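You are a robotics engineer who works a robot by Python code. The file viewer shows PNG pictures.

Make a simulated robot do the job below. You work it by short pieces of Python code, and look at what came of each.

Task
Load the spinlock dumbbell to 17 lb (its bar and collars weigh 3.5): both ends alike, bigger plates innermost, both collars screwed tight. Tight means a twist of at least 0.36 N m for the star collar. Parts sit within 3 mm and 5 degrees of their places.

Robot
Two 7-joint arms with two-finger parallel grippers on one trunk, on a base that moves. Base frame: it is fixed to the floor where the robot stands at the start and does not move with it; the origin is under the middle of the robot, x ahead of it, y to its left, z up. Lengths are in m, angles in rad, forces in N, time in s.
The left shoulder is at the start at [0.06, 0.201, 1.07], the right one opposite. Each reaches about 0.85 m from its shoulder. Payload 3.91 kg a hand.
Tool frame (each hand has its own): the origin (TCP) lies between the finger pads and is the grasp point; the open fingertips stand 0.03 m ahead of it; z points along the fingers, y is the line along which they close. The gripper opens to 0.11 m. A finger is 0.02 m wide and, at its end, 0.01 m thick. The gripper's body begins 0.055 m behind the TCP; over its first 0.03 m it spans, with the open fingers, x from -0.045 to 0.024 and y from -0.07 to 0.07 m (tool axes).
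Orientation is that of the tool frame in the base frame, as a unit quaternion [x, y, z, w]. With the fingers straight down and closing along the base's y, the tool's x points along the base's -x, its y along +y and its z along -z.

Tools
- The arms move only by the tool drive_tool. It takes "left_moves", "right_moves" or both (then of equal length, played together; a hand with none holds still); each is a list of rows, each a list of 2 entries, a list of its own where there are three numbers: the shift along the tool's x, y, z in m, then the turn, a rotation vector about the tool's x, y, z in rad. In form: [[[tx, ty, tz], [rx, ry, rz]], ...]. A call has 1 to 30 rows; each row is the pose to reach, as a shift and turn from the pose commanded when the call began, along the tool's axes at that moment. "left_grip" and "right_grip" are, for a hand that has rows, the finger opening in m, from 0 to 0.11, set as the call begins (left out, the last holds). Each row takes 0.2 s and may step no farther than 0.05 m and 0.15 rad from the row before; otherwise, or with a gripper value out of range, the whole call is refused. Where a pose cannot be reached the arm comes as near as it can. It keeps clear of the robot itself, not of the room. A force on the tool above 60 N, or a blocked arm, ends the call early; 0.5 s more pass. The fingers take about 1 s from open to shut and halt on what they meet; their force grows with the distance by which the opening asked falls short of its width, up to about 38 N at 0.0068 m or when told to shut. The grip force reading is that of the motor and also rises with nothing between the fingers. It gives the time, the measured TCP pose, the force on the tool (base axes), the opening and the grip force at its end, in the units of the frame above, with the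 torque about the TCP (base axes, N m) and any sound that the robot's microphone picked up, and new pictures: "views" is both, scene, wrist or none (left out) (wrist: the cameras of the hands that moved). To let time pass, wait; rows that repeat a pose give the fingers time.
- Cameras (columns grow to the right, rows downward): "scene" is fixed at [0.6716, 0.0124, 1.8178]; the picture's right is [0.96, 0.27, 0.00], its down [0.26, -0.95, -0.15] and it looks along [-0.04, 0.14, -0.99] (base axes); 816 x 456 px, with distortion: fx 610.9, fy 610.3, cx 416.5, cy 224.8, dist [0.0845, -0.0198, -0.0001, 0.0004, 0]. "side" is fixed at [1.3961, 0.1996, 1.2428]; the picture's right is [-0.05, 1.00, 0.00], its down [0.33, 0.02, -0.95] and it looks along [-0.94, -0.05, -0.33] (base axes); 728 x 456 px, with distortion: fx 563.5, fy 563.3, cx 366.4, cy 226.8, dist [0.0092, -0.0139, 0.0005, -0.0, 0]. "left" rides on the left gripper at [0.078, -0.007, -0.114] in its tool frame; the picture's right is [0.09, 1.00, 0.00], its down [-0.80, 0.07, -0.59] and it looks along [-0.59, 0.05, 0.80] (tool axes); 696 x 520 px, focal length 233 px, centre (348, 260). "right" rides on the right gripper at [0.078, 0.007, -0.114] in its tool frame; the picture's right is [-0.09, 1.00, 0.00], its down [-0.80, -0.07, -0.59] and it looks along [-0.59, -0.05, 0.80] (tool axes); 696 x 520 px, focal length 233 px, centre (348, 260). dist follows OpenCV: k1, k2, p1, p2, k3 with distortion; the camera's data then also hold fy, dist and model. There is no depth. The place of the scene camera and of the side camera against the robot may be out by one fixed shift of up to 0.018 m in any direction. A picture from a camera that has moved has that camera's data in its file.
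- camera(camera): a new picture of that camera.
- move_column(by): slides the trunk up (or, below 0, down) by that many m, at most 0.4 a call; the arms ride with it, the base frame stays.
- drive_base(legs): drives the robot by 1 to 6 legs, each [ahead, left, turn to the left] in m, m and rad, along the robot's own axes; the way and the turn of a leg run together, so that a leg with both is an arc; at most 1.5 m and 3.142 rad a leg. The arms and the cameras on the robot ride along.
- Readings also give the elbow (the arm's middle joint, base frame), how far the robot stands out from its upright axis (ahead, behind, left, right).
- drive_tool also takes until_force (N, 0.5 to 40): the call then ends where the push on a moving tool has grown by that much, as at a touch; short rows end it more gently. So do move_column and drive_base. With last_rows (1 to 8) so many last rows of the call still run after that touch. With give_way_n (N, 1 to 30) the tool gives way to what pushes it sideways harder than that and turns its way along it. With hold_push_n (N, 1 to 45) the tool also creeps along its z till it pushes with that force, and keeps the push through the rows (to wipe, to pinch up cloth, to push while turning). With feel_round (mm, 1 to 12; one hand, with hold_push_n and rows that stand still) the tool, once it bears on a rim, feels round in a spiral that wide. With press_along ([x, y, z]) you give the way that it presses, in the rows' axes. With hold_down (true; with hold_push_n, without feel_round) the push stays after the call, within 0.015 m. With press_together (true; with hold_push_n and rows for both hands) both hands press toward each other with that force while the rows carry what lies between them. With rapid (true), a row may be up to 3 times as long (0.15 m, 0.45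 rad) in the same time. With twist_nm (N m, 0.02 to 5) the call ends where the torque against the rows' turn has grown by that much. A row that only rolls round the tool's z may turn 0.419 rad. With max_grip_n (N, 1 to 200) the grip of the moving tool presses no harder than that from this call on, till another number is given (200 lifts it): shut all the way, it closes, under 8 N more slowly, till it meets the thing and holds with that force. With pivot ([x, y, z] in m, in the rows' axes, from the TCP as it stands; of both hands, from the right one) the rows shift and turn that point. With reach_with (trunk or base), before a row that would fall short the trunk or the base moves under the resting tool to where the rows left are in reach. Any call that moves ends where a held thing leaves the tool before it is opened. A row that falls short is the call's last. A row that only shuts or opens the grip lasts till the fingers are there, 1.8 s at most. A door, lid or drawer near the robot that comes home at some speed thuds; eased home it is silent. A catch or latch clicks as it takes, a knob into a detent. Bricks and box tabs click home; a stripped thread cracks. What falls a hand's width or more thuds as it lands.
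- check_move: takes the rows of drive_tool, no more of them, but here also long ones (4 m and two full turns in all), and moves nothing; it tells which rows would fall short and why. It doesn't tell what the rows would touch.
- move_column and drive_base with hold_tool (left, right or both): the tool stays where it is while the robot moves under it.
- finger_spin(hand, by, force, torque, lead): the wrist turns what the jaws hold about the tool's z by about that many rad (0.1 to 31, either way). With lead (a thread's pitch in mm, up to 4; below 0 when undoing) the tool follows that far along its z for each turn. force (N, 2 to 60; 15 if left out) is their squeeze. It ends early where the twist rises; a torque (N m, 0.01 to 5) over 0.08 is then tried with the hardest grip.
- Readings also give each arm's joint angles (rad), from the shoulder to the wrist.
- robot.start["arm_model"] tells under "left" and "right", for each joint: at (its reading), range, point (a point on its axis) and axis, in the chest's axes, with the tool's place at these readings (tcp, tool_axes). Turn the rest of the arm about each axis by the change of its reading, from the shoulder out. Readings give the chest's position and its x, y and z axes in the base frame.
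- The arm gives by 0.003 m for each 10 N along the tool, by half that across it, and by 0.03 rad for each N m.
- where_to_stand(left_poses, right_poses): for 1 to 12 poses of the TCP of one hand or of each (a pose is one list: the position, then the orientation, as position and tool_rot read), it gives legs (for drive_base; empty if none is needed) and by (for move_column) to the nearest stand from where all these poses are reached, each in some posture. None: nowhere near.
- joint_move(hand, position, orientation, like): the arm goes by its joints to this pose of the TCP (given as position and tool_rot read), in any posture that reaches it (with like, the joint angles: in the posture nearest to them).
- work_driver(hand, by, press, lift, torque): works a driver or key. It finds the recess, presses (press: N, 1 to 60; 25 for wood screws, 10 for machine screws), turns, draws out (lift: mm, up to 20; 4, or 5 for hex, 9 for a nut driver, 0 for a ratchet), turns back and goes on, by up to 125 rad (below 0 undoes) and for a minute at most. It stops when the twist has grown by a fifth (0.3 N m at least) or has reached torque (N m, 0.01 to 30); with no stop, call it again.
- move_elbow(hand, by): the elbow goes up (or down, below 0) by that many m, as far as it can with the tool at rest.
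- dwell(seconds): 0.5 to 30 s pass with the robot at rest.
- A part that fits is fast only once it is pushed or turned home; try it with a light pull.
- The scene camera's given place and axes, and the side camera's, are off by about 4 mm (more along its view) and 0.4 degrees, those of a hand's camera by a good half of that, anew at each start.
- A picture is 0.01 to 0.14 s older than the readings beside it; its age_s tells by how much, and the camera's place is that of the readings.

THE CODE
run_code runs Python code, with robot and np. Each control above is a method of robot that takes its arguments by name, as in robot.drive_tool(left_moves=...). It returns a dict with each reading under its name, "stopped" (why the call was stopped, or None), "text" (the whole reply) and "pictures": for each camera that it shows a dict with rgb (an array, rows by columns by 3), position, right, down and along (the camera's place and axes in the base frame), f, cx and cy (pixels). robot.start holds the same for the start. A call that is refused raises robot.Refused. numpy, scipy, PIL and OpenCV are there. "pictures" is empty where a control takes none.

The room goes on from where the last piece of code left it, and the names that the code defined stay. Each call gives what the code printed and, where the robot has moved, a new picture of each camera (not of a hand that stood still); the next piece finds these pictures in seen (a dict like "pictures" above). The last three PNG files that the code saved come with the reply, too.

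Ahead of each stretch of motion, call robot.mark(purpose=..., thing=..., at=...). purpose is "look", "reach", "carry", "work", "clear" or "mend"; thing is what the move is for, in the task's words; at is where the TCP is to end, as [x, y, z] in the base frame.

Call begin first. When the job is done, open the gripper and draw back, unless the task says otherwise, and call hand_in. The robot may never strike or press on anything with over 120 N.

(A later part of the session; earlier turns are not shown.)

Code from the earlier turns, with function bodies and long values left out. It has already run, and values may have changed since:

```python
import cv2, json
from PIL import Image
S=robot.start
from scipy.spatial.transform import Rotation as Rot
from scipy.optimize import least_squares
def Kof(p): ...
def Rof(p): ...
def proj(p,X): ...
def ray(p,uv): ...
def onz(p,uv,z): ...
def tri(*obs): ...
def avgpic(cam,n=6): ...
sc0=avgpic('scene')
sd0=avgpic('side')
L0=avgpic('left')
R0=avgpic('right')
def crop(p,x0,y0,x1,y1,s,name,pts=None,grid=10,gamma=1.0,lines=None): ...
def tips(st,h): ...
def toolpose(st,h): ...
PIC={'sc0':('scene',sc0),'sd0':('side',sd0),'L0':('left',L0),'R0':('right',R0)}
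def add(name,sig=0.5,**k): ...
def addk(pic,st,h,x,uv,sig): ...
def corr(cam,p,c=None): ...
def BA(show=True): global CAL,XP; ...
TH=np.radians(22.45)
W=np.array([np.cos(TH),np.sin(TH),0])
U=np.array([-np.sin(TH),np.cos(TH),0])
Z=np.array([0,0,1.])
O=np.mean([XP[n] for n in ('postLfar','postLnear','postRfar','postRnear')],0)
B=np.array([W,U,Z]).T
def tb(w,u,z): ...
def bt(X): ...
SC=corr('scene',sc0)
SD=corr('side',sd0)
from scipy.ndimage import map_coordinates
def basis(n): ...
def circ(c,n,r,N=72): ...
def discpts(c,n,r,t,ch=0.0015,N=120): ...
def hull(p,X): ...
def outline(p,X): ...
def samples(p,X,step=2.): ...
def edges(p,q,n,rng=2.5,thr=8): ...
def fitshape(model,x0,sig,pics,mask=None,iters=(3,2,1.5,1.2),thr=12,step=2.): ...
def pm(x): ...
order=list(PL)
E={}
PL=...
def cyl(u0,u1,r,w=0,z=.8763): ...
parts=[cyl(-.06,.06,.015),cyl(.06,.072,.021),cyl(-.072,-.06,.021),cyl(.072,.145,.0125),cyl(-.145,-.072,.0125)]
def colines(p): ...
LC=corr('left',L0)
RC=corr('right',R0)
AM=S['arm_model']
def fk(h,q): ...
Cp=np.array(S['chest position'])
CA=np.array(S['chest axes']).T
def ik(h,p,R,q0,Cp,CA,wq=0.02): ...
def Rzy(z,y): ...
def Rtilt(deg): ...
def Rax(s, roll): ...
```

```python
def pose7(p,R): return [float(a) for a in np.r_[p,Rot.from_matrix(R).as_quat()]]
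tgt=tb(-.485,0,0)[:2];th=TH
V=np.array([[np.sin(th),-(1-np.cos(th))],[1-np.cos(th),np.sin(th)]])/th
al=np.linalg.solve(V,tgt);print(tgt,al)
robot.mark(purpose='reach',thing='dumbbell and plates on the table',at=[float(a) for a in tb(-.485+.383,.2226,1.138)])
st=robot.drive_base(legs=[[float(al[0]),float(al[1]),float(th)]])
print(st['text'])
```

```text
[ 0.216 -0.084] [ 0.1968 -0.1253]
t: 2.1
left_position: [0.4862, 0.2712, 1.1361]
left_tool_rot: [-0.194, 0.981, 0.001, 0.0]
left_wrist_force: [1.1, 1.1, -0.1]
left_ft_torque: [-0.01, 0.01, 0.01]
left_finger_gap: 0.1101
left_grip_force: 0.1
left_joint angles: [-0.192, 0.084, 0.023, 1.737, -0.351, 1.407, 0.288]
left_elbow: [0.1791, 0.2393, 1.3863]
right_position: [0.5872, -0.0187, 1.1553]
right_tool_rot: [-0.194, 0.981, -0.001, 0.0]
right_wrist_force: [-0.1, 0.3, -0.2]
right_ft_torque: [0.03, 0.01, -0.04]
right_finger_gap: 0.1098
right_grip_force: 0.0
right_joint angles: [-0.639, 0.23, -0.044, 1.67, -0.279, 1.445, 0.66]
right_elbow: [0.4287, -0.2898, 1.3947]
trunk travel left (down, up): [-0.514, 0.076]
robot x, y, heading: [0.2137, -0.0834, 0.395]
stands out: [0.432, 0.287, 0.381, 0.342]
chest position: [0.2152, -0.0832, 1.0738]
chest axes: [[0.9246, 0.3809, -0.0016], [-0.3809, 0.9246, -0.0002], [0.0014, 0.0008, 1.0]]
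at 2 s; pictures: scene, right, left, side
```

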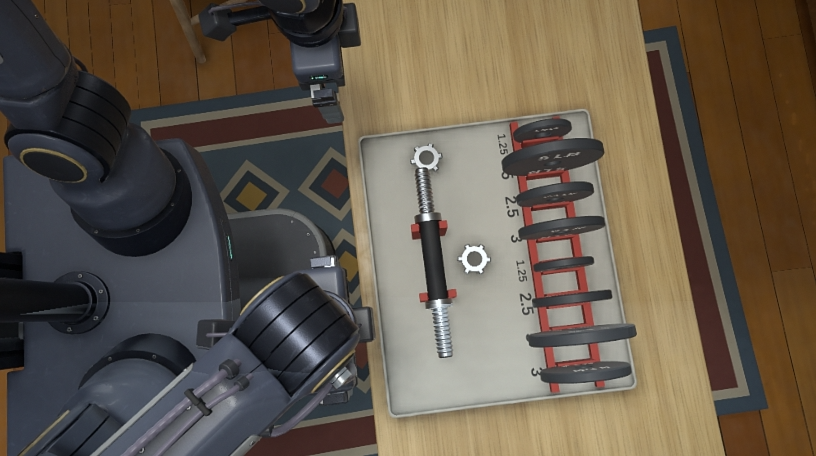

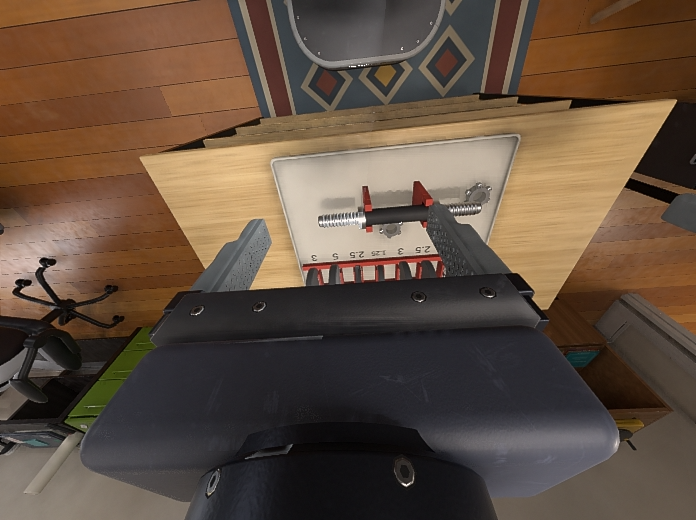

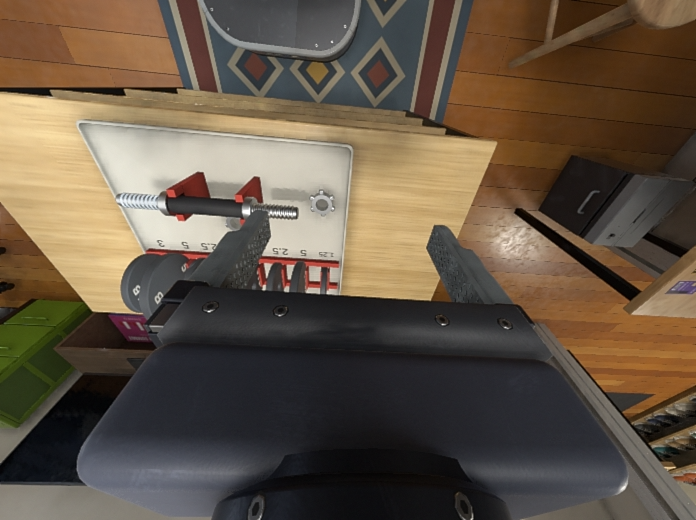

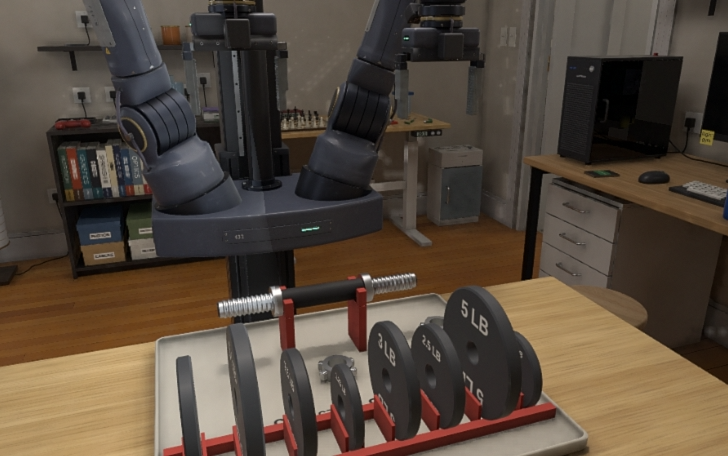

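```python
S1=st
L1=avgpic('left',4);R1=avgpic('right',4);sd1=avgpic('side',4);sc1=avgpic('scene',4)
nm=[n for n in XP if n[0]!='r']
c=corr('left',L1);a=crop(c,100,165,360,240,6,None,pts=proj(c,[XP[n] for n in nm]))
c=corr('right',R1);b=crop(c,270,170,530,245,6,None,pts=proj(c,[XP[n] for n in nm]))
Image.fromarray(np.vstack([a,b])).save('a.png')
T=tips(st,'left')+tips(st,'right')
crop(sd1,170,0,500,135,4.5,'b.png',pts=proj(SD,T),gamma=0.6)
crop(sc1,190,0,370,135,7,'c.png',pts=proj(SC,T+[L1['position']]),gamma=0.6)
```

```text
at 2 s; pictures: a.png, b.png, c.png
```

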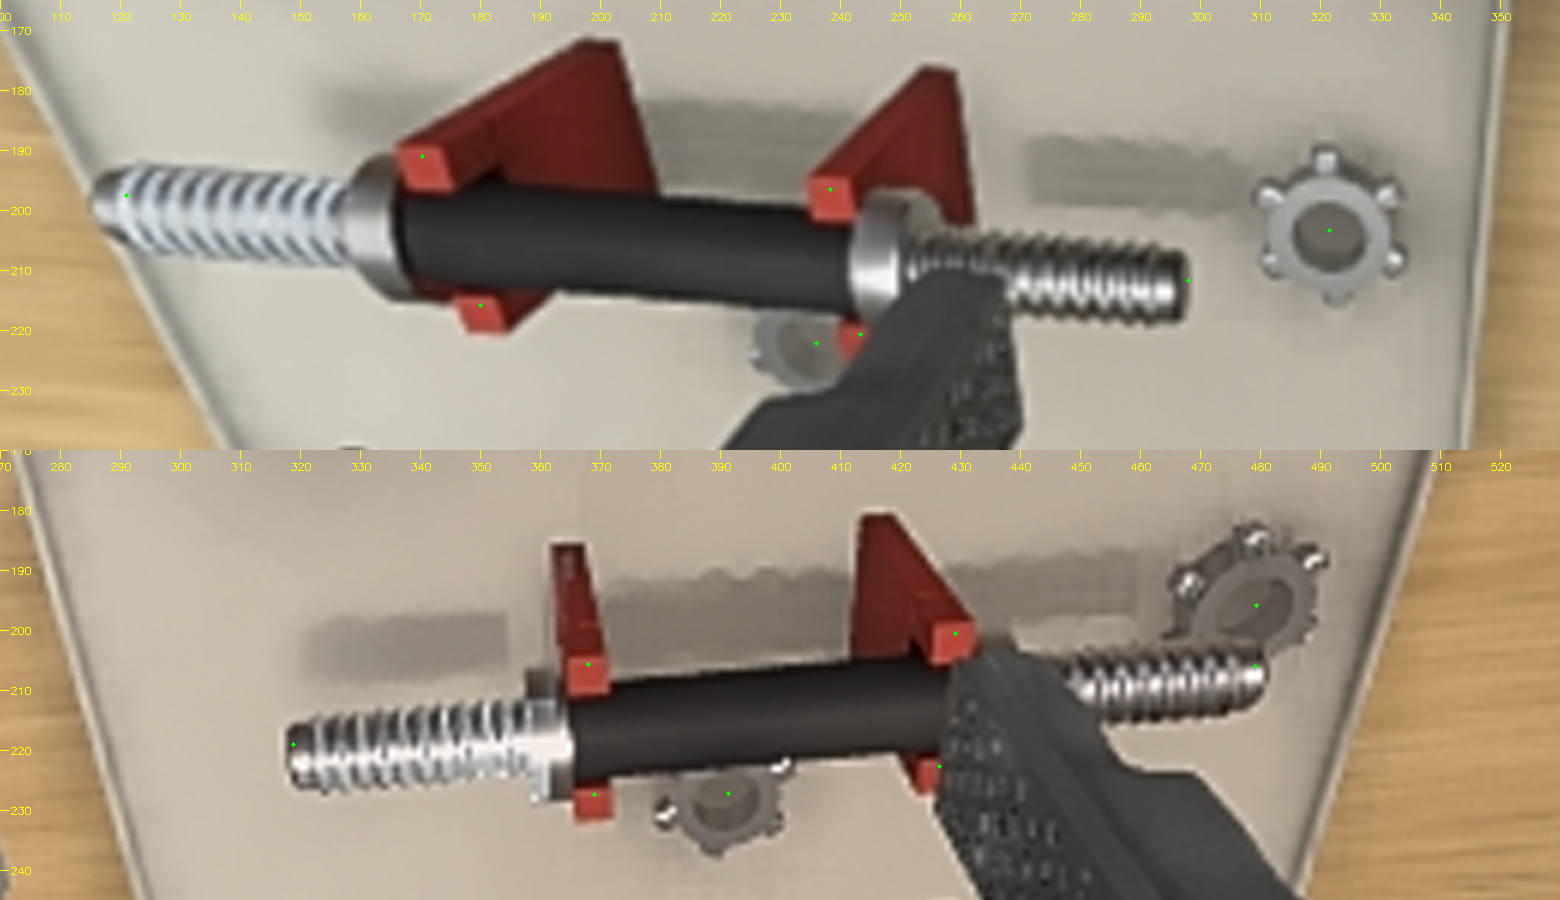

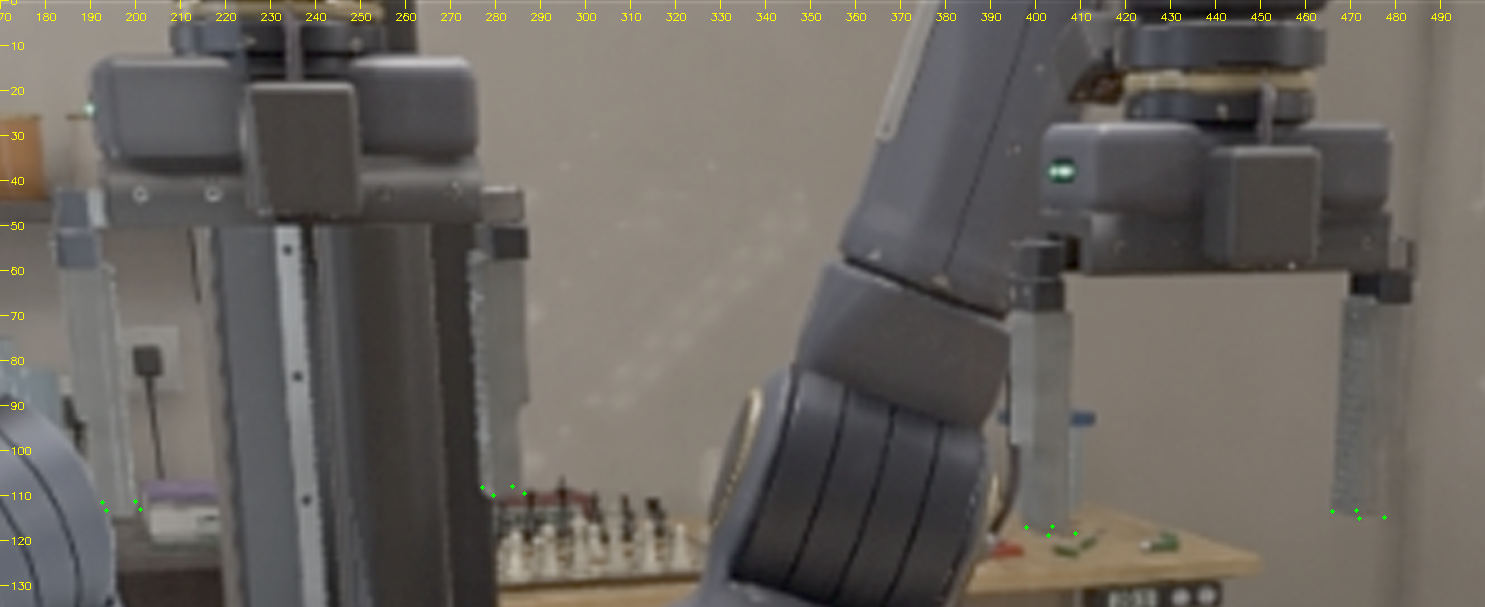

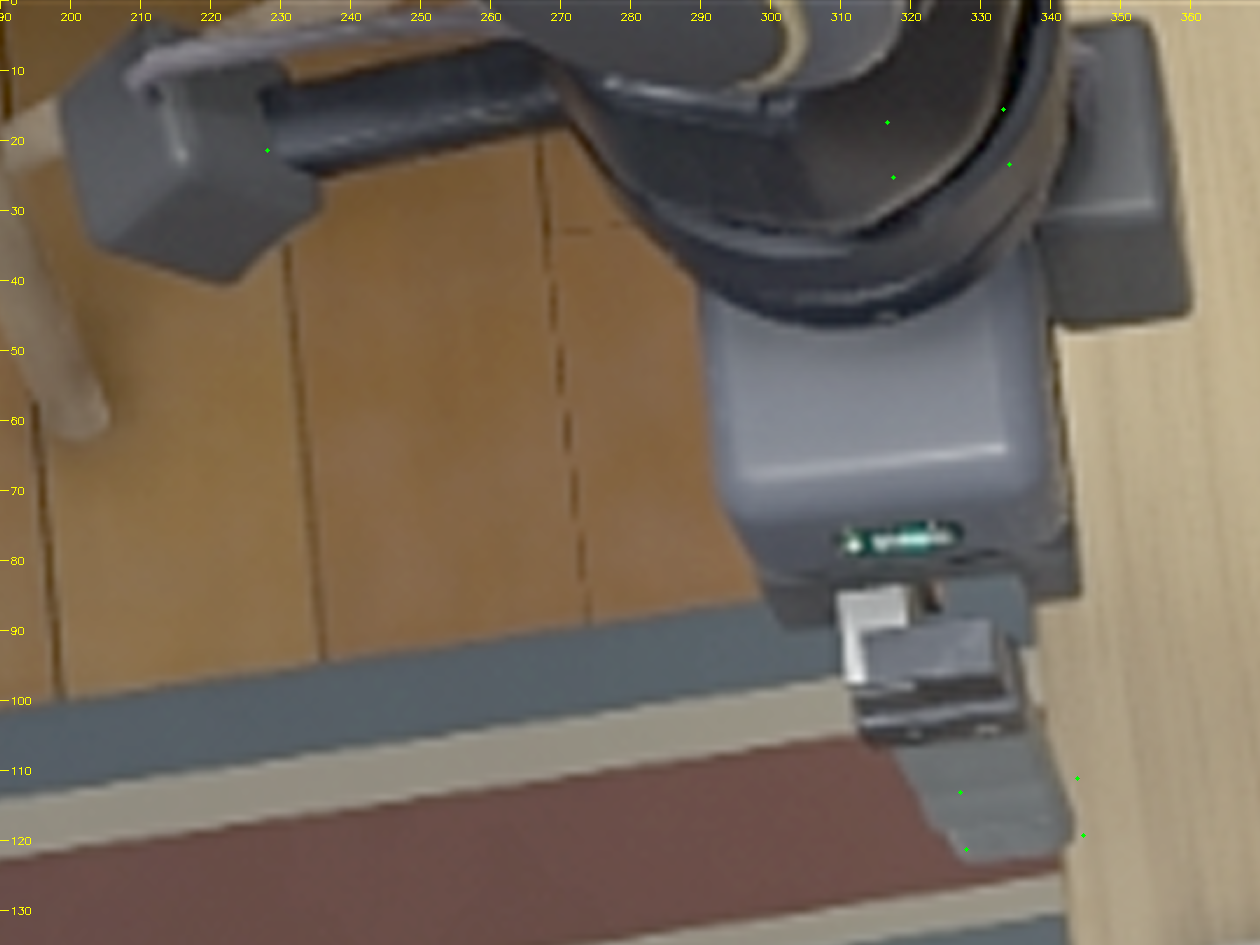

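```python
PIC['L1']=('left',L1);PIC['R1']=('right',R1)
add('postRnear',.6,L1=(170.7,193),R1=(368,207.5))
add('postLnear',.6,L1=(238.2,198.2),R1=(428.9,201.8))
add('postRfar',.7,L1=(180.5,217.5),R1=(369,229))
add('col1',.6,L1=(321.6,204.3),R1=(478.8,196.8))
add('col2',.7,R1=(390.8,228.4))
add('endL',.8,L1=(297.3,212.8),R1=(479.3,207.5))
add('endR',.9,R1=(318.7,220.8))
addk('sd0',S1,'right',(-.008,-.06,.03),(196.2,114.3),.7);addk('sd0',S1,'right',(-.008,.06,.03),(282.3,110.5),.7)
addk('sd0',S1,'left',(-.008,-.06,.03),(405,118.5),.8);addk('sd0',S1,'left',(-.008,.06,.03),(474,114.5),.8)
addk('sc0',S1,'left',(0,-.065,.03),(335,122.3),1)
BA()
def reframe():
    global O,SC,SD
    O=np.mean([XP[n] for n in ('postLfar','postLnear','postRfar','postRnear')],0);O[2]=0
    SC=corr('scene',sc0);SD=corr('side',sd0)
reframe();print(O)
for n in nm: print(n,bt(XP[n]))
```

```text
cost 34.06932269629439 255
[-0.001   0.0064 -0.0081]
[[-0.0007  0.0012 -0.0015  0.0036  0.0069  0.0002]
 [ 0.0019  0.0009 -0.      0.0012  0.0039  0.001 ]
 [-0.0037 -0.0012 -0.0007  0.0024 -0.002  -0.0014]
 [ 0.0005  0.0003  0.0011  0.006  -0.0002 -0.0017]]
col1 [0.6083 0.2741 0.8063] [0.0009 0.0008 0.0011]
col2 [0.73   0.13   0.8064] [0.001  0.0007 0.001 ]
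endL [0.6108 0.2375 0.8776] [0.0009 0.0008 0.001 ]
endR [ 0.7218 -0.0316  0.8776] [0.0011 0.0009 0.001 ]
postLfar [0.6657 0.1595 0.8859] [0.0009 0.0007 0.0007]
postLnear [0.6257 0.1425 0.8859] [0.0007 0.0006 0.0007]
postRfar [0.7064 0.0618 0.8858] [0.0008 0.0006 0.0008]
postRnear [0.6667 0.0448 0.8859] [0.0008 0.0007 0.0008]
trayNL [0.4894 0.2779 0.7948] [0.0014 0.0012 0.0014]
trayNR [ 0.6656 -0.1472  0.7948] [0.0015 0.0013 0.0014]
res L0 postRnear [0.1826 1.2137]
res L0 [0.3728 0.2776 1.1078] [-2.0544 -1.901 ]
res L0 [0.3928 0.2777 1.1078] [-2.2444  0.0587]
[0.6661 0.1021 0.    ]
col1 [0.0122 0.181  0.8063]
col2 [0.0697 0.0014 0.8064]
endL [0.0006 0.1463 0.8776]
endR [ 0.0004 -0.1448  0.8776]
postLfar [0.0215 0.0532 0.8859]
postLnear [-0.0219  0.0527  0.8859]
postRfar [ 0.0218 -0.0527  0.8858]
postRnear [-0.0214 -0.0532  0.8859]
trayNL [-0.0962  0.23    0.7948]
trayNR [-0.0957 -0.2302  0.7948]
at 2 s; pictures: none, as the robot has not moved
```

```python
def rackmask(k):
    def mask(p,q,X):
        ok=X[:,2]>0.828
        for k2 in order:
            if k2==k: continue
            cu=bt(p['position'])[1]
            if abs(PL[k2][1]-cu)<abs(PL[k][1]-cu):
                h=outline(p,pm(PL[k2])).astype(np.float32)
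                ok&=np.array([cv2.pointPolygonTest(h,(float(a),float(b)),True)<-2.5 for a,b in q])
        return ok
    return mask
for k in ('5a','2.5a','3a','3b','1.25a'):
    x,e,_=fitshape(pm,PL[k]+np.array([0,0,.0015,0,0,0]),[.002,.002,.002,.001,.001,.01],[SC,SD],rackmask(k),iters=(1.5,1.2,1.2),step=1);PL[k]=x;print(k,x,e)
hm=lambda x:cyl(-.04,.04,x[2],x[0],x[1])
print('handle',fitshape(hm,[0,.8776,.014],[.002]*3,[SC,SD],lambda p,q,X:abs((X-O)@U)<.035,iters=(2,1.5),step=1)[:2])
def rowsfrom(p0,R0,poses):
    return [[[float(a) for a in R0.T@(p-p0)],[float(a) for a in Rot.from_matrix(R0.T@R).as_rotvec()]] for p,R in poses]
def plan(p0,R0,wps,v=.035,om=.11,blend=.04):
    # wps: list of (p,R[,blend]); rounded corners, eased ends
    Pq=[np.r_[p0,0,0,0]]+[np.r_[w[0],Rot.from_matrix(R0.T@w[1]).as_rotvec()*v/om] for w in wps]
    nrm=lambda d:np.maximum(np.linalg.norm(d[...,:3],axis=-1),np.linalg.norm(d[...,3:],axis=-1))
    D=[Pq[0]]
    for i in range(1,len(Pq)-1):
        b=wps[i-1][2] if len(wps[i-1])>2 else blend
        a,c=Pq[i-1]-Pq[i],Pq[i+1]-Pq[i]
        A_=Pq[i]+a*min(b/nrm(a),.5 if i>1 else .95);C_=Pq[i]+c*min(b/nrm(c),.5 if i<len(Pq)-2 else .95)
        for t in np.linspace(0,1,15):D.append((1-t)**2*A_+2*t*(1-t)*Pq[i]+t*t*C_)
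    D.append(Pq[-1]);D=np.array(D);s=np.r_[0,np.cumsum(nrm(np.diff(D,axis=0))+1e-12)]
    for n in range(1,200):
        i=np.arange(n);wt=np.minimum(1,np.minimum((i+1)/3.,(n-i)/4.))
        if s[-1]/wt.sum()<=v:break
    ss=np.cumsum(wt)/wt.sum()*s[-1]
    Q=np.array([np.interp(ss,s,D[:,j]) for j in range(6)]).T
    return [(q[:3],R0@Rot.from_rotvec(q[3:]*om/v).as_matrix()) for q in Q]
def brief(st,h):
    p,R=toolpose(st,h)
    print(h,'t',st['t'],'stop:',st['stopped'],'| tcp',bt(p),'z',B.T@R[:,2],'y',B.T@R[:,1])
    print('   F',(B.T@np.array(st[h+'_wrist_force'])).round(1),'T',(B.T@np.array(st[h+'_ft_torque'])).round(3),'gap',st[h+'_finger_gap'],'grip',st[h+'_grip_force'],'q',st[h+'_joint angles'],'elbow',bt(st[h+'_elbow']).round(2))
    known=('t:','left_','right_','trunk','robot x','stands','chest')
    for l in st['text'].split('\n'):
        if not l.startswith(known) or 'mean' in l: print('   >',l)
def go(h,wps,grip=None,check=False,v=.035,om=.11,blend=.04,hold=0,quiet=False,**kw):
    global st
    p0,R0_=toolpose(st,h);ps=plan(p0,R0_,wps,v,om,blend);ps+=[ps[-1]]*hold;rows=rowsfrom(p0,R0_,ps)
    if check:
        print(len(rows),robot.check_move(**{h+'_moves':rows})['text']);return ps
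    a={h+'_moves':rows}
    if grip is not None:a[h+'_grip']=grip
    st=robot.drive_tool(**a,**kw)
    if not quiet: brief(st,h)
def mark(purpose,thing,at): robot.mark(purpose=purpose,thing=thing,at=[round(float(a),4) for a in at])
def tcpfor(c,R,tip): # plate centre c, fingertip offset (w,z) from it
    return c+W*tip[0]+Z*tip[1]-.03*R[:,2]
R15=Rtilt(15)
g=tcpfor(tb(.2048,PL['3a'][1],PL['3a'][2]),R15,(.005,.028));print(bt(g))
wp=[(g+Z*.115-W*.02,R15,.06),(g,R15)]
ps=go('left',wp,check=True)
print(np.array([bt(p+.03*R[:,2]) for p,R in ps]))
```

```text
5a [ 0.2053  0.1381  0.8736  0.0785  0.0152 -0.0016] 0.19805274269310372
2.5a [ 0.2047  0.0833  0.853   0.0596  0.014  -0.0013] 0.18963702212675507
3a [0.2049 0.0283 0.8597 0.0658 0.0139 0.0002] 0.17086340461791094
3b [ 0.2056 -0.1922  0.8593  0.0657  0.0139  0.0029] 0.2615161217365654
1.25a [0.2049 0.1938 0.8382 0.0467 0.0113 0.0131] 0.2061374573083772
handle (array([0.0001, 0.877 , 0.0151]), 0.19809808918470412)
[0.202  0.0283 0.9167]
16 every row is in reach
[[-0.0924  0.2188  1.1028]
 [-0.0739  0.2062  1.0961]
 [-0.046   0.1874  1.0862]
 [-0.0182  0.1687  1.0763]
 [ 0.0097  0.1499  1.0664]
 [ 0.0375  0.1311  1.0565]
 [ 0.0654  0.1123  1.0466]
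 [ 0.0932  0.0935  1.0367]
 [ 0.121   0.0747  1.0269]
 [ 0.1488  0.056   1.0167]
 [ 0.174   0.04    0.9992]
 [ 0.192   0.0306  0.9716]
 [ 0.2009  0.0283  0.9386]
 [ 0.2054  0.0283  0.9131]
 [ 0.2083  0.0283  0.8962]
 [ 0.2098  0.0283  0.8877]]
at 2 s; pictures: scene, side
```

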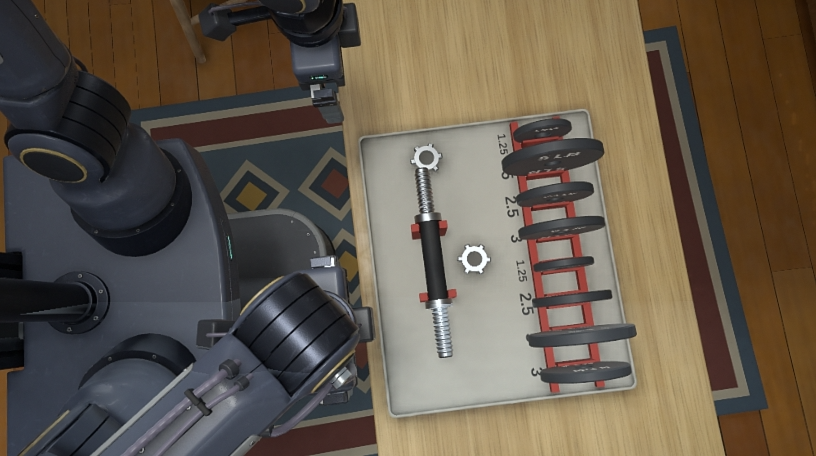

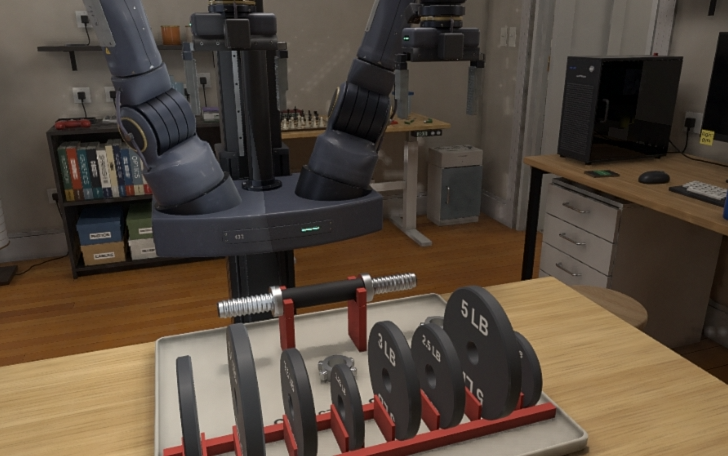

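```python
mark('reach','3 lb plate',g)
go('left',wp,grip=.04)
print('target',bt(g))
```

```text
left t 6.4 stop: None | tcp [0.1998 0.0291 0.9157] z [ 0.2562 -0.0024 -0.9666] y [ 0.0005  1.     -0.0023]
   F [-0.5 -0.6  0.3] T [-0.004 -0.009 -0.02 ] gap 0.0404 grip 0.0 q [-0.297, 1.223, 0.0, 0.796, -0.476, 1.012, 0.489] elbow [-0.12  0.15  1.21]
   > left joints allow a turn about the tool's z of: [3.665, -2.793]
target [0.202  0.0283 0.9167]
at 6 s; pictures: scene, left, side
```

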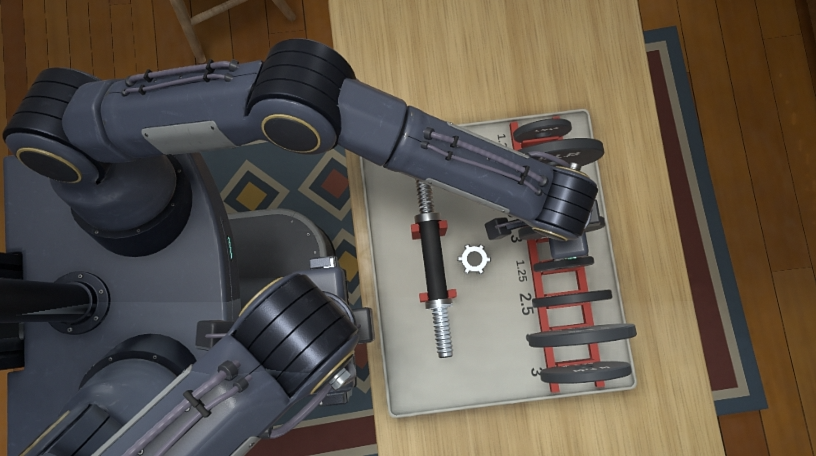

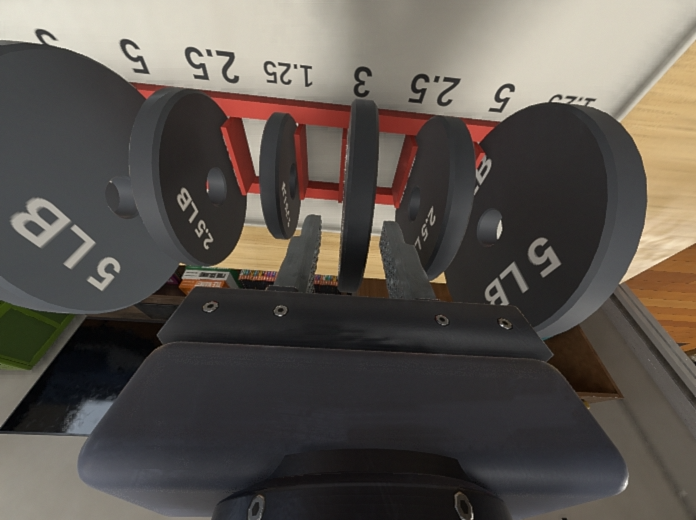

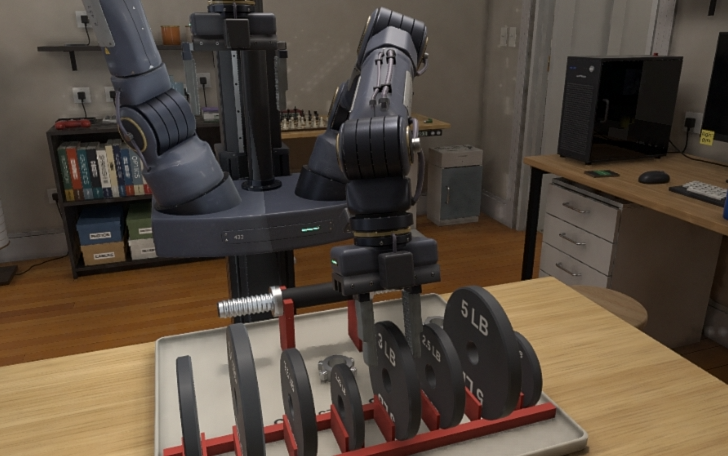

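```python
S2=st;L2=seen['left'];sd2=seen['side']
PL['1.25a']=np.array([.2049,.1935,.837,.0465,.0113,0]);PL['1.25b']=np.array([.2049,-.0266,.837,.0465,.0113,0]);PL['2.5b']=np.array([.2049,-.0818,.853,.0596,.014,0]);PL['5b']=np.array([.2049,-.137,.8736,.0785,.0155,0])
c=corr('left',L2)
def holes(c,x,r=.0135): return [proj(c,circ(tb(x[0],x[1]+np.sign(bt(c['position'])[1]-x[1])*x[4]/2,x[2]),U,r))]
crop(c,90,70,660,320,3,'a.png',pts=proj(c,tips(st,'left')),gamma=.6,grid=20,lines=[outline(c,pm(PL[k])) for k in order[1:7]]+sum([holes(c,PL[k]) for k in order[1:7]],[]))
crop(sd2,320,230,460,420,6,'b.png',pts=proj(SD,tips(st,'left')),gamma=.6)
```

```text
at 6 s; pictures: a.png, b.png
```

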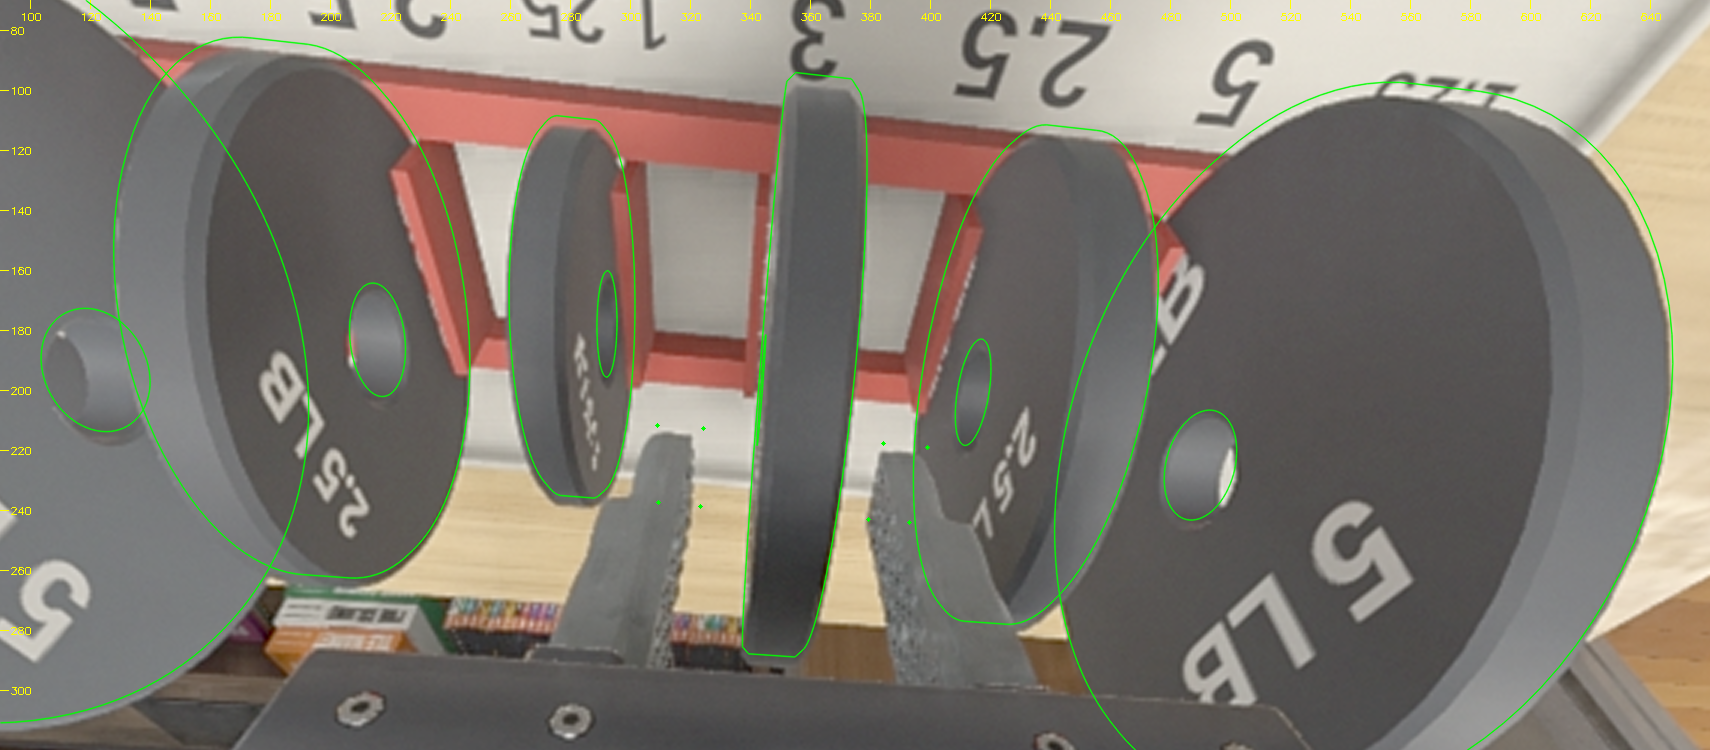

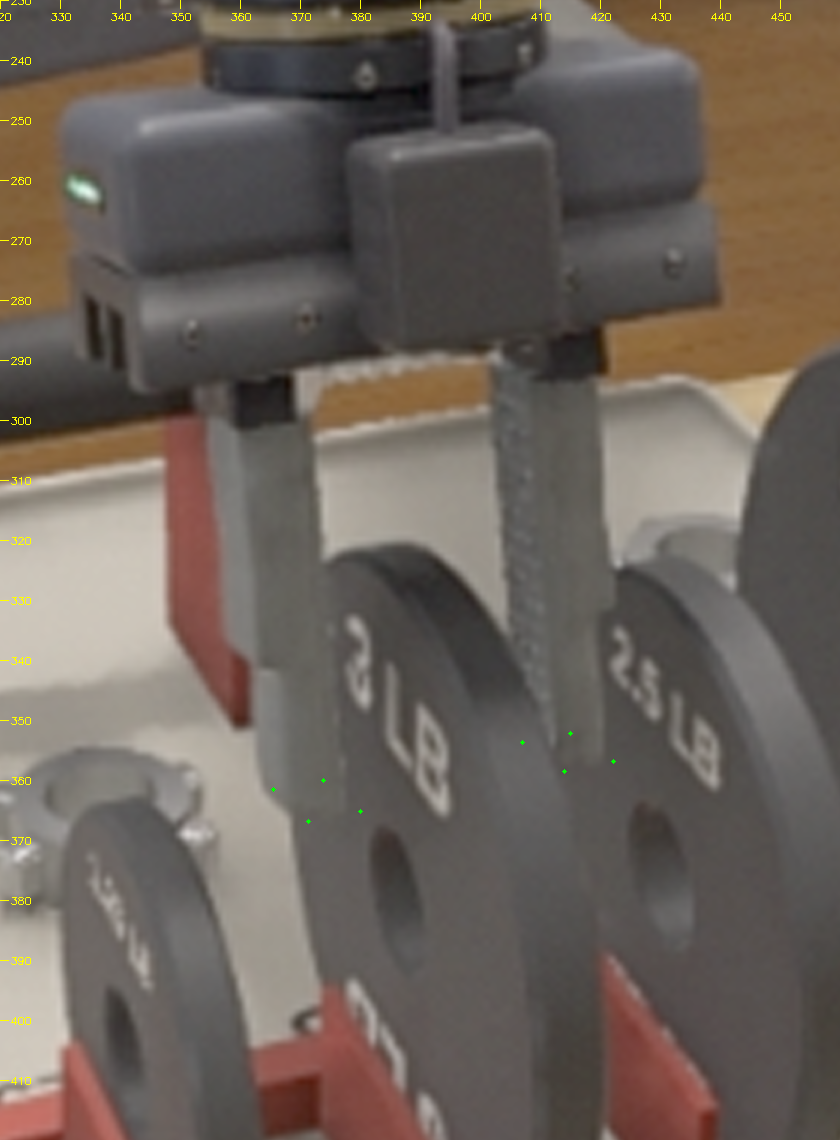

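```python
def grip(h,gap,p=None,R=None,n=1,**kw):
    global st
    p0,R0_=toolpose(st,h)
    rows=rowsfrom(p0,R0_,[(p0 if p is None else p,R0_ if R is None else R)]*n)
    if p is None and R is None: rows=[[[0,0,0],[0,0,0]]]*n
    st=robot.drive_tool(**{h+'_moves':rows,h+'_grip':gap},**kw);brief(st,h)
grip('left',0.0)
```

```text
left t 7.4 stop: None | tcp [0.1998 0.0288 0.9164] z [ 0.2568  0.0001 -0.9665] y [-0.004   1.     -0.0009]
   F [-0.   1.3 -0.1] T [ 0.072 -0.008  0.04 ] gap 0.0143 grip 38.4 q [-0.298, 1.225, -0.002, 0.791, -0.478, 1.018, 0.489] elbow [-0.12  0.15  1.21]
   > left_mean force: [0.02, 0.32, 0.4]
   > right_mean force: [0.08, 0.16, -0.19]
   > left joints allow a turn about the tool's z of: [3.665, -2.793]
at 7 s; pictures: scene, left, side
```

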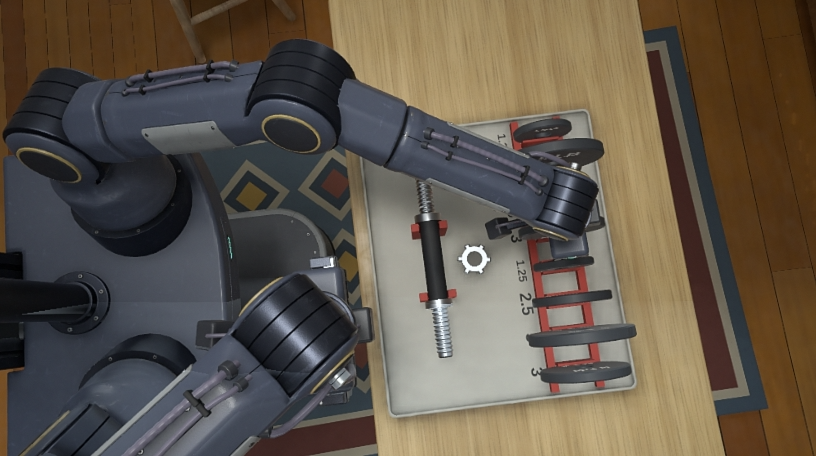

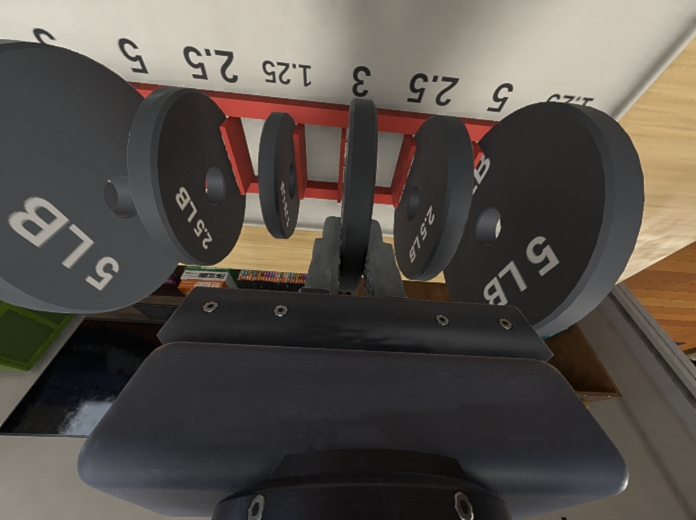

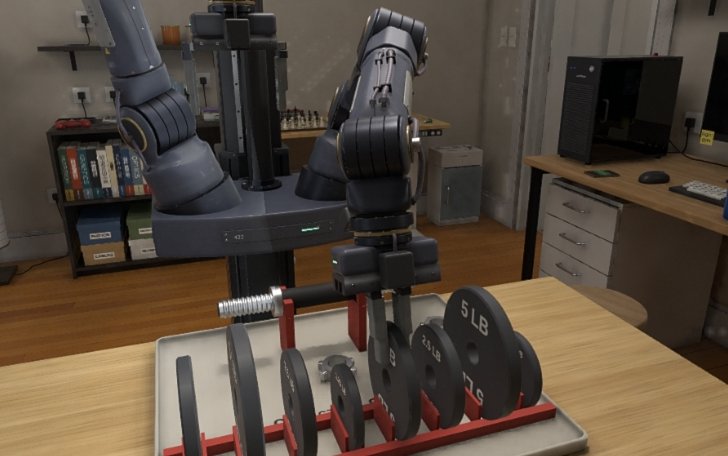

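```python
ZB=.8776;ZT=.788
def sd_cyl(Q,c,ax,r,hl):
    d=Q-np.array(c);a=abs(d[:,ax])-hl;b=np.linalg.norm(np.delete(d,ax,1),axis=1)-r
    return np.minimum(np.maximum(a,b),0)+np.hypot(np.maximum(a,0),np.maximum(b,0))
def sd_box(Q,c,h):
    d=abs(Q-np.array(c))-np.array(h);return np.minimum(d.max(1),0)+np.linalg.norm(np.maximum(d,0),axis=1)
WORLD={k:np.array(x[:5]) for k,x in PL.items()}
COL={'col1':bt(XP['col1']),'col2':bt(XP['col2'])}
def obst():
    o={k:(lambda Q,x=x:sd_cyl(Q,x[:3],1,x[3],x[4]/2)) for k,x in WORLD.items()}
    for k,c in COL.items(): o[k]=lambda Q,c=c:sd_cyl(Q,c-[0,0,.009],2,.028,.009)
    o['bar']=lambda Q:np.minimum(sd_cyl(Q,[0,0,ZB],1,.0125,.146),sd_cyl(Q,[0,0,ZB],1,.015,.06))
    o['shoulder']=lambda Q:np.minimum(*[sd_cyl(Q,[0,s*.066,ZB],1,.02,.006) for s in(-1,1)])
    o['post']=lambda Q:np.minimum(*[sd_box(Q,[0,s*.053,.836],[.028,.006,.05]) for s in(-1,1)])
    o['table']=lambda Q:np.minimum(sd_box(Q,[.13,0,ZT-.05],[.255,.5,.05]),np.minimum(*[sd_box(Q,[.1,s*.232,ZT],[.2,.004,.008]) for s in(-1,1)]))
    o['rack']=lambda Q:sd_box(Q,[.205,0,.81],[.042,.225,.022])
    return o
def boxpts(x,y,z,st_=.005):
    g=[np.linspace(a,b,max(2,int((b-a)/st_)+1)) for a,b in(x,y,z)];G=np.stack(np.meshgrid(*g,indexing='ij'),-1).reshape(-1,3)
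    return G[((G==[x[0],y[0],z[0]])|(G==[x[1],y[1],z[1]])).any(1)]
def handpts(gap):
    o={}
    g=gap/2
    o['finger']=np.vstack([np.vstack([boxpts((-.01,.01),(g,g+.0105),(0,.03)),boxpts((-.012,.012),(g,g+.0145),(-.043,.003)),boxpts((-.012,.012),(g,g+.017),(-.065,-.043))])*[1,s,1] for s in(-1,1)])
    o['body']=np.vstack([boxpts((-.024,.024),(-.058,.058),(-.105,-.055),.008),boxpts((-.045,-.024),(-.016,.016),(-.098,-.058),.008)])
    o['cam']=np.vstack([boxpts((.068,.106),(-.026,.026),(-.145,-.103),.008),boxpts((.03,.07),(-.012,.012),(-.14,-.115),.008)])
    o['wrist']=np.vstack([circ(np.array([0,0,z]),Z,.037 if z>-.16 else .05,24) for z in np.arange(-.25,-.104,.012)])
    return o
def clear(ps,gap,held=None,skip=(),thr=.015):
    H=handpts(gap)
    if held is not None:H['held']=held
    ob=obst();res={}
    pp=[]
    for (a,Ra),(b,Rb) in zip(ps[:-1],ps[1:]):
        for t in(0,.5): pp.append((a*(1-t)+b*t,Ra@Rot.from_rotvec(t*Rot.from_matrix(Ra.T@Rb).as_rotvec()).as_matrix()))
    pp.append(ps[-1])
    for i,(p,R) in enumerate(pp):
        for n,X in H.items():
            Q=(p+X@R.T-O)@B
            for k,f in ob.items():
                if k in skip or (n,k) in skip:continue
                d=f(Q).min()
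                if d<thr and d<res.get((n,k),(9,))[0]:res[(n,k)]=(round(float(d),4),i/2)
    print('clearances',res)
HELD={}
def took(h,k):
    p,R=toolpose(st,h);x=WORLD.pop(k);c=R.T@(tb(*x[:3])-p);print('in hand',c);c[1]=0
    HELD[h]=dict(k=k,c=c,r=x[3],t=x[4],pts=np.vstack([discpts(c,np.array([0,1.,0]),x[3],x[4],N=48)]+[circ(c+[0,s*x[4]/2,0],np.array([0,1.,0]),r,36) for s in(-1,1) for r in np.arange(.0145,x[3],.01)]))
took('left','3a')
def atc(h,w,u,z,R): return tb(w,u,z)-R@HELD[h]['c']
wp=[(atc('left',.205,.029,.935,R15),R15,.035),(atc('left',.06,.04,1.0,R15),R15,.06),(atc('left',0,.175,.995,R15),R15,.05),(atc('left',0,.165,ZB+.007,R15),R15)]
ps=go('left',wp,check=True,v=.03);clear(ps,.014,HELD['left']['pts'])
print(np.array([bt(p+R@HELD['left']['c']) for p,R in ps]))
```

```text
in hand [ 0.0097 -0.0005  0.0561]
18 every row is in reach
clearances {('held', 'rack'): (-0.0194, 0.0), ('held', 'bar'): (0.012, 17.0), ('held', 'col1'): (0.0126, 17.0)}
[[ 0.2049  0.0288  0.8694]
 [ 0.2049  0.0288  0.8889]
 [ 0.2025  0.0291  0.918 ]
 [ 0.1861  0.0304  0.9416]
 [ 0.1603  0.0324  0.955 ]
 [ 0.1337  0.0344  0.967 ]
 [ 0.107   0.0367  0.9789]
 [ 0.0809  0.0446  0.9891]
 [ 0.0579  0.0611  0.9958]
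 [ 0.0408  0.0846  0.9981]
 [ 0.0284  0.1111  0.9974]
 [ 0.0165  0.1377  0.9958]
 [ 0.0056  0.1615  0.984 ]
 [ 0.0004  0.1708  0.9575]
 [-0.      0.169   0.9283]
 [ 0.      0.167   0.9065]
 [ 0.      0.1657  0.8919]
 [ 0.      0.165   0.8846]]
at 7 s; pictures: scene, side
```

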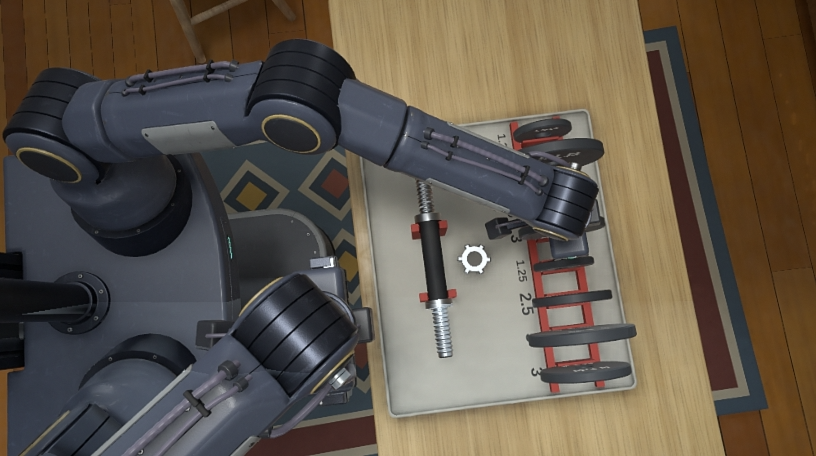

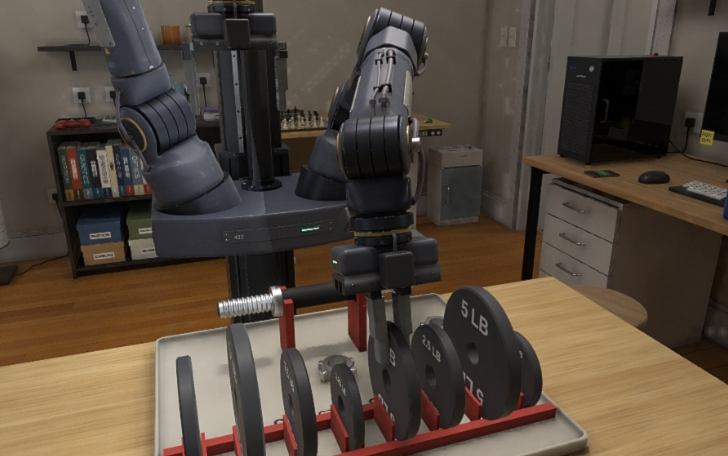

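```python
L3=seen['left'] if 'left' in seen else robot.camera(camera='left')['pictures']['left'];S3=st
mark('carry','3 lb plate',wp[-1][0])
go('left',wp,v=.03)
p,R=toolpose(st,'left');print('plate',bt(p+R@HELD['left']['c']))
```

```text
left t 11.4 stop: None | tcp [-0.0035  0.1668  0.9397] z [ 0.2545 -0.0027 -0.9671] y [ 0.0063  1.     -0.0012]
   F [  0.1   0.1 -13.4] T [0.04 0.07 0.01] gap 0.0143 grip 37.7 q [-0.239, 0.545, -0.119, 1.908, -0.614, 0.555, 0.597] elbow [-0.26  0.26  1.36]
   > left joints allow a turn about the tool's z of: [4.014, -3.84]
plate [0.0014 0.1667 0.883 ]
at 11 s; pictures: scene, left, side
```

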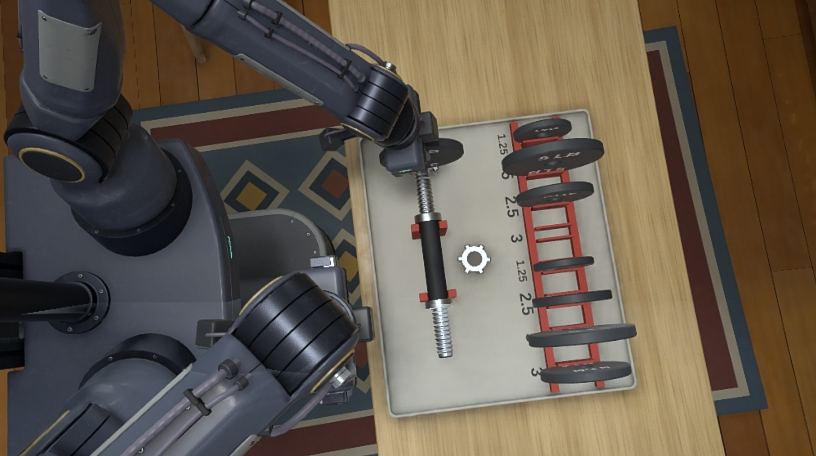

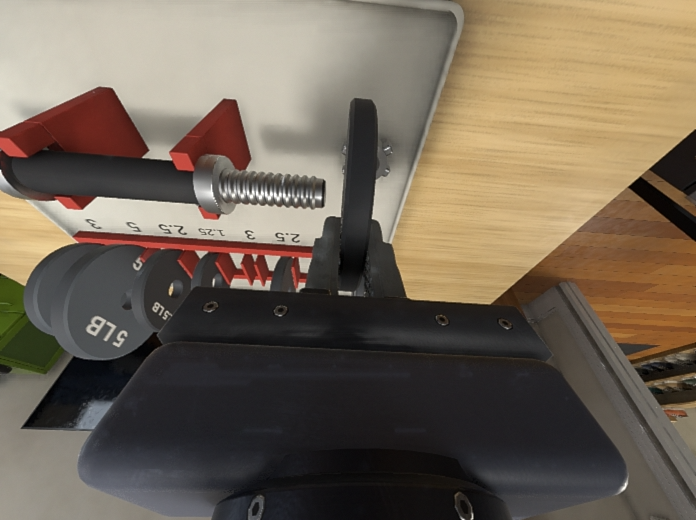

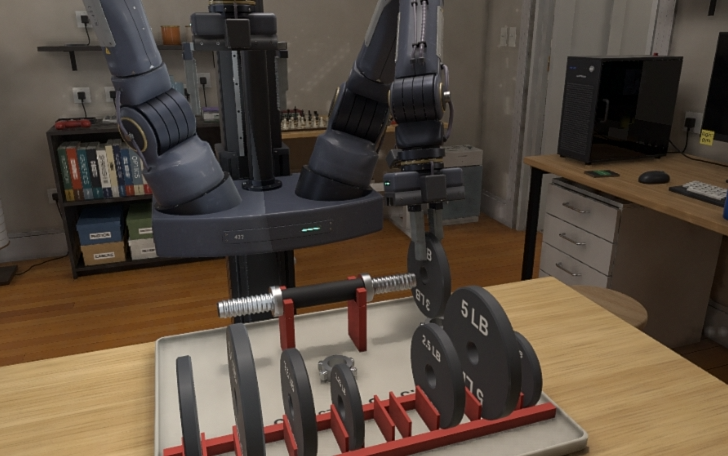

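```python
def views(h,n=3):
    return corr('scene',avgpic('scene',n)),corr('side',avgpic('side',n)),corr(h,avgpic(h,n))
def barlines(c,du=0):
    return [outline(c,cyl(a+du,b+du,r,0,ZB-.0003)) for a,b,r in((-.06,.06,.0148),(.06,.072,.02),(-.072,-.06,.02),(.072,.1455,.0125),(-.1455,-.072,.0125))]
def around(c,X,half,s,**k):
    u,v=proj(c,X)[0];return crop(c,round(u-half),round(v-half),round(u-half)+2*half,round(v-half)+2*half,s,None,**k)
def showplate(V,x,name='a.png'):
    o=[]
    for c,half,s in zip(V,(50,50,125),(10,10,4)):
        o.append(around(c,tb(*x[:3]),half,s,gamma=.6,grid=10 if half<100 else 20,lines=[outline(c,pm(x))]+holes(c,x,.0145)+barlines(c)))
    Image.fromarray(np.hstack(o[:2])).save(name);Image.fromarray(o[2]).save('b.png')
V=views('left');S4=st
x=np.r_[bt(p+R@HELD['left']['c']),.0657,.014,0]
showplate(V,x)
```

```text
at 11 s; pictures: a.png, b.png
```

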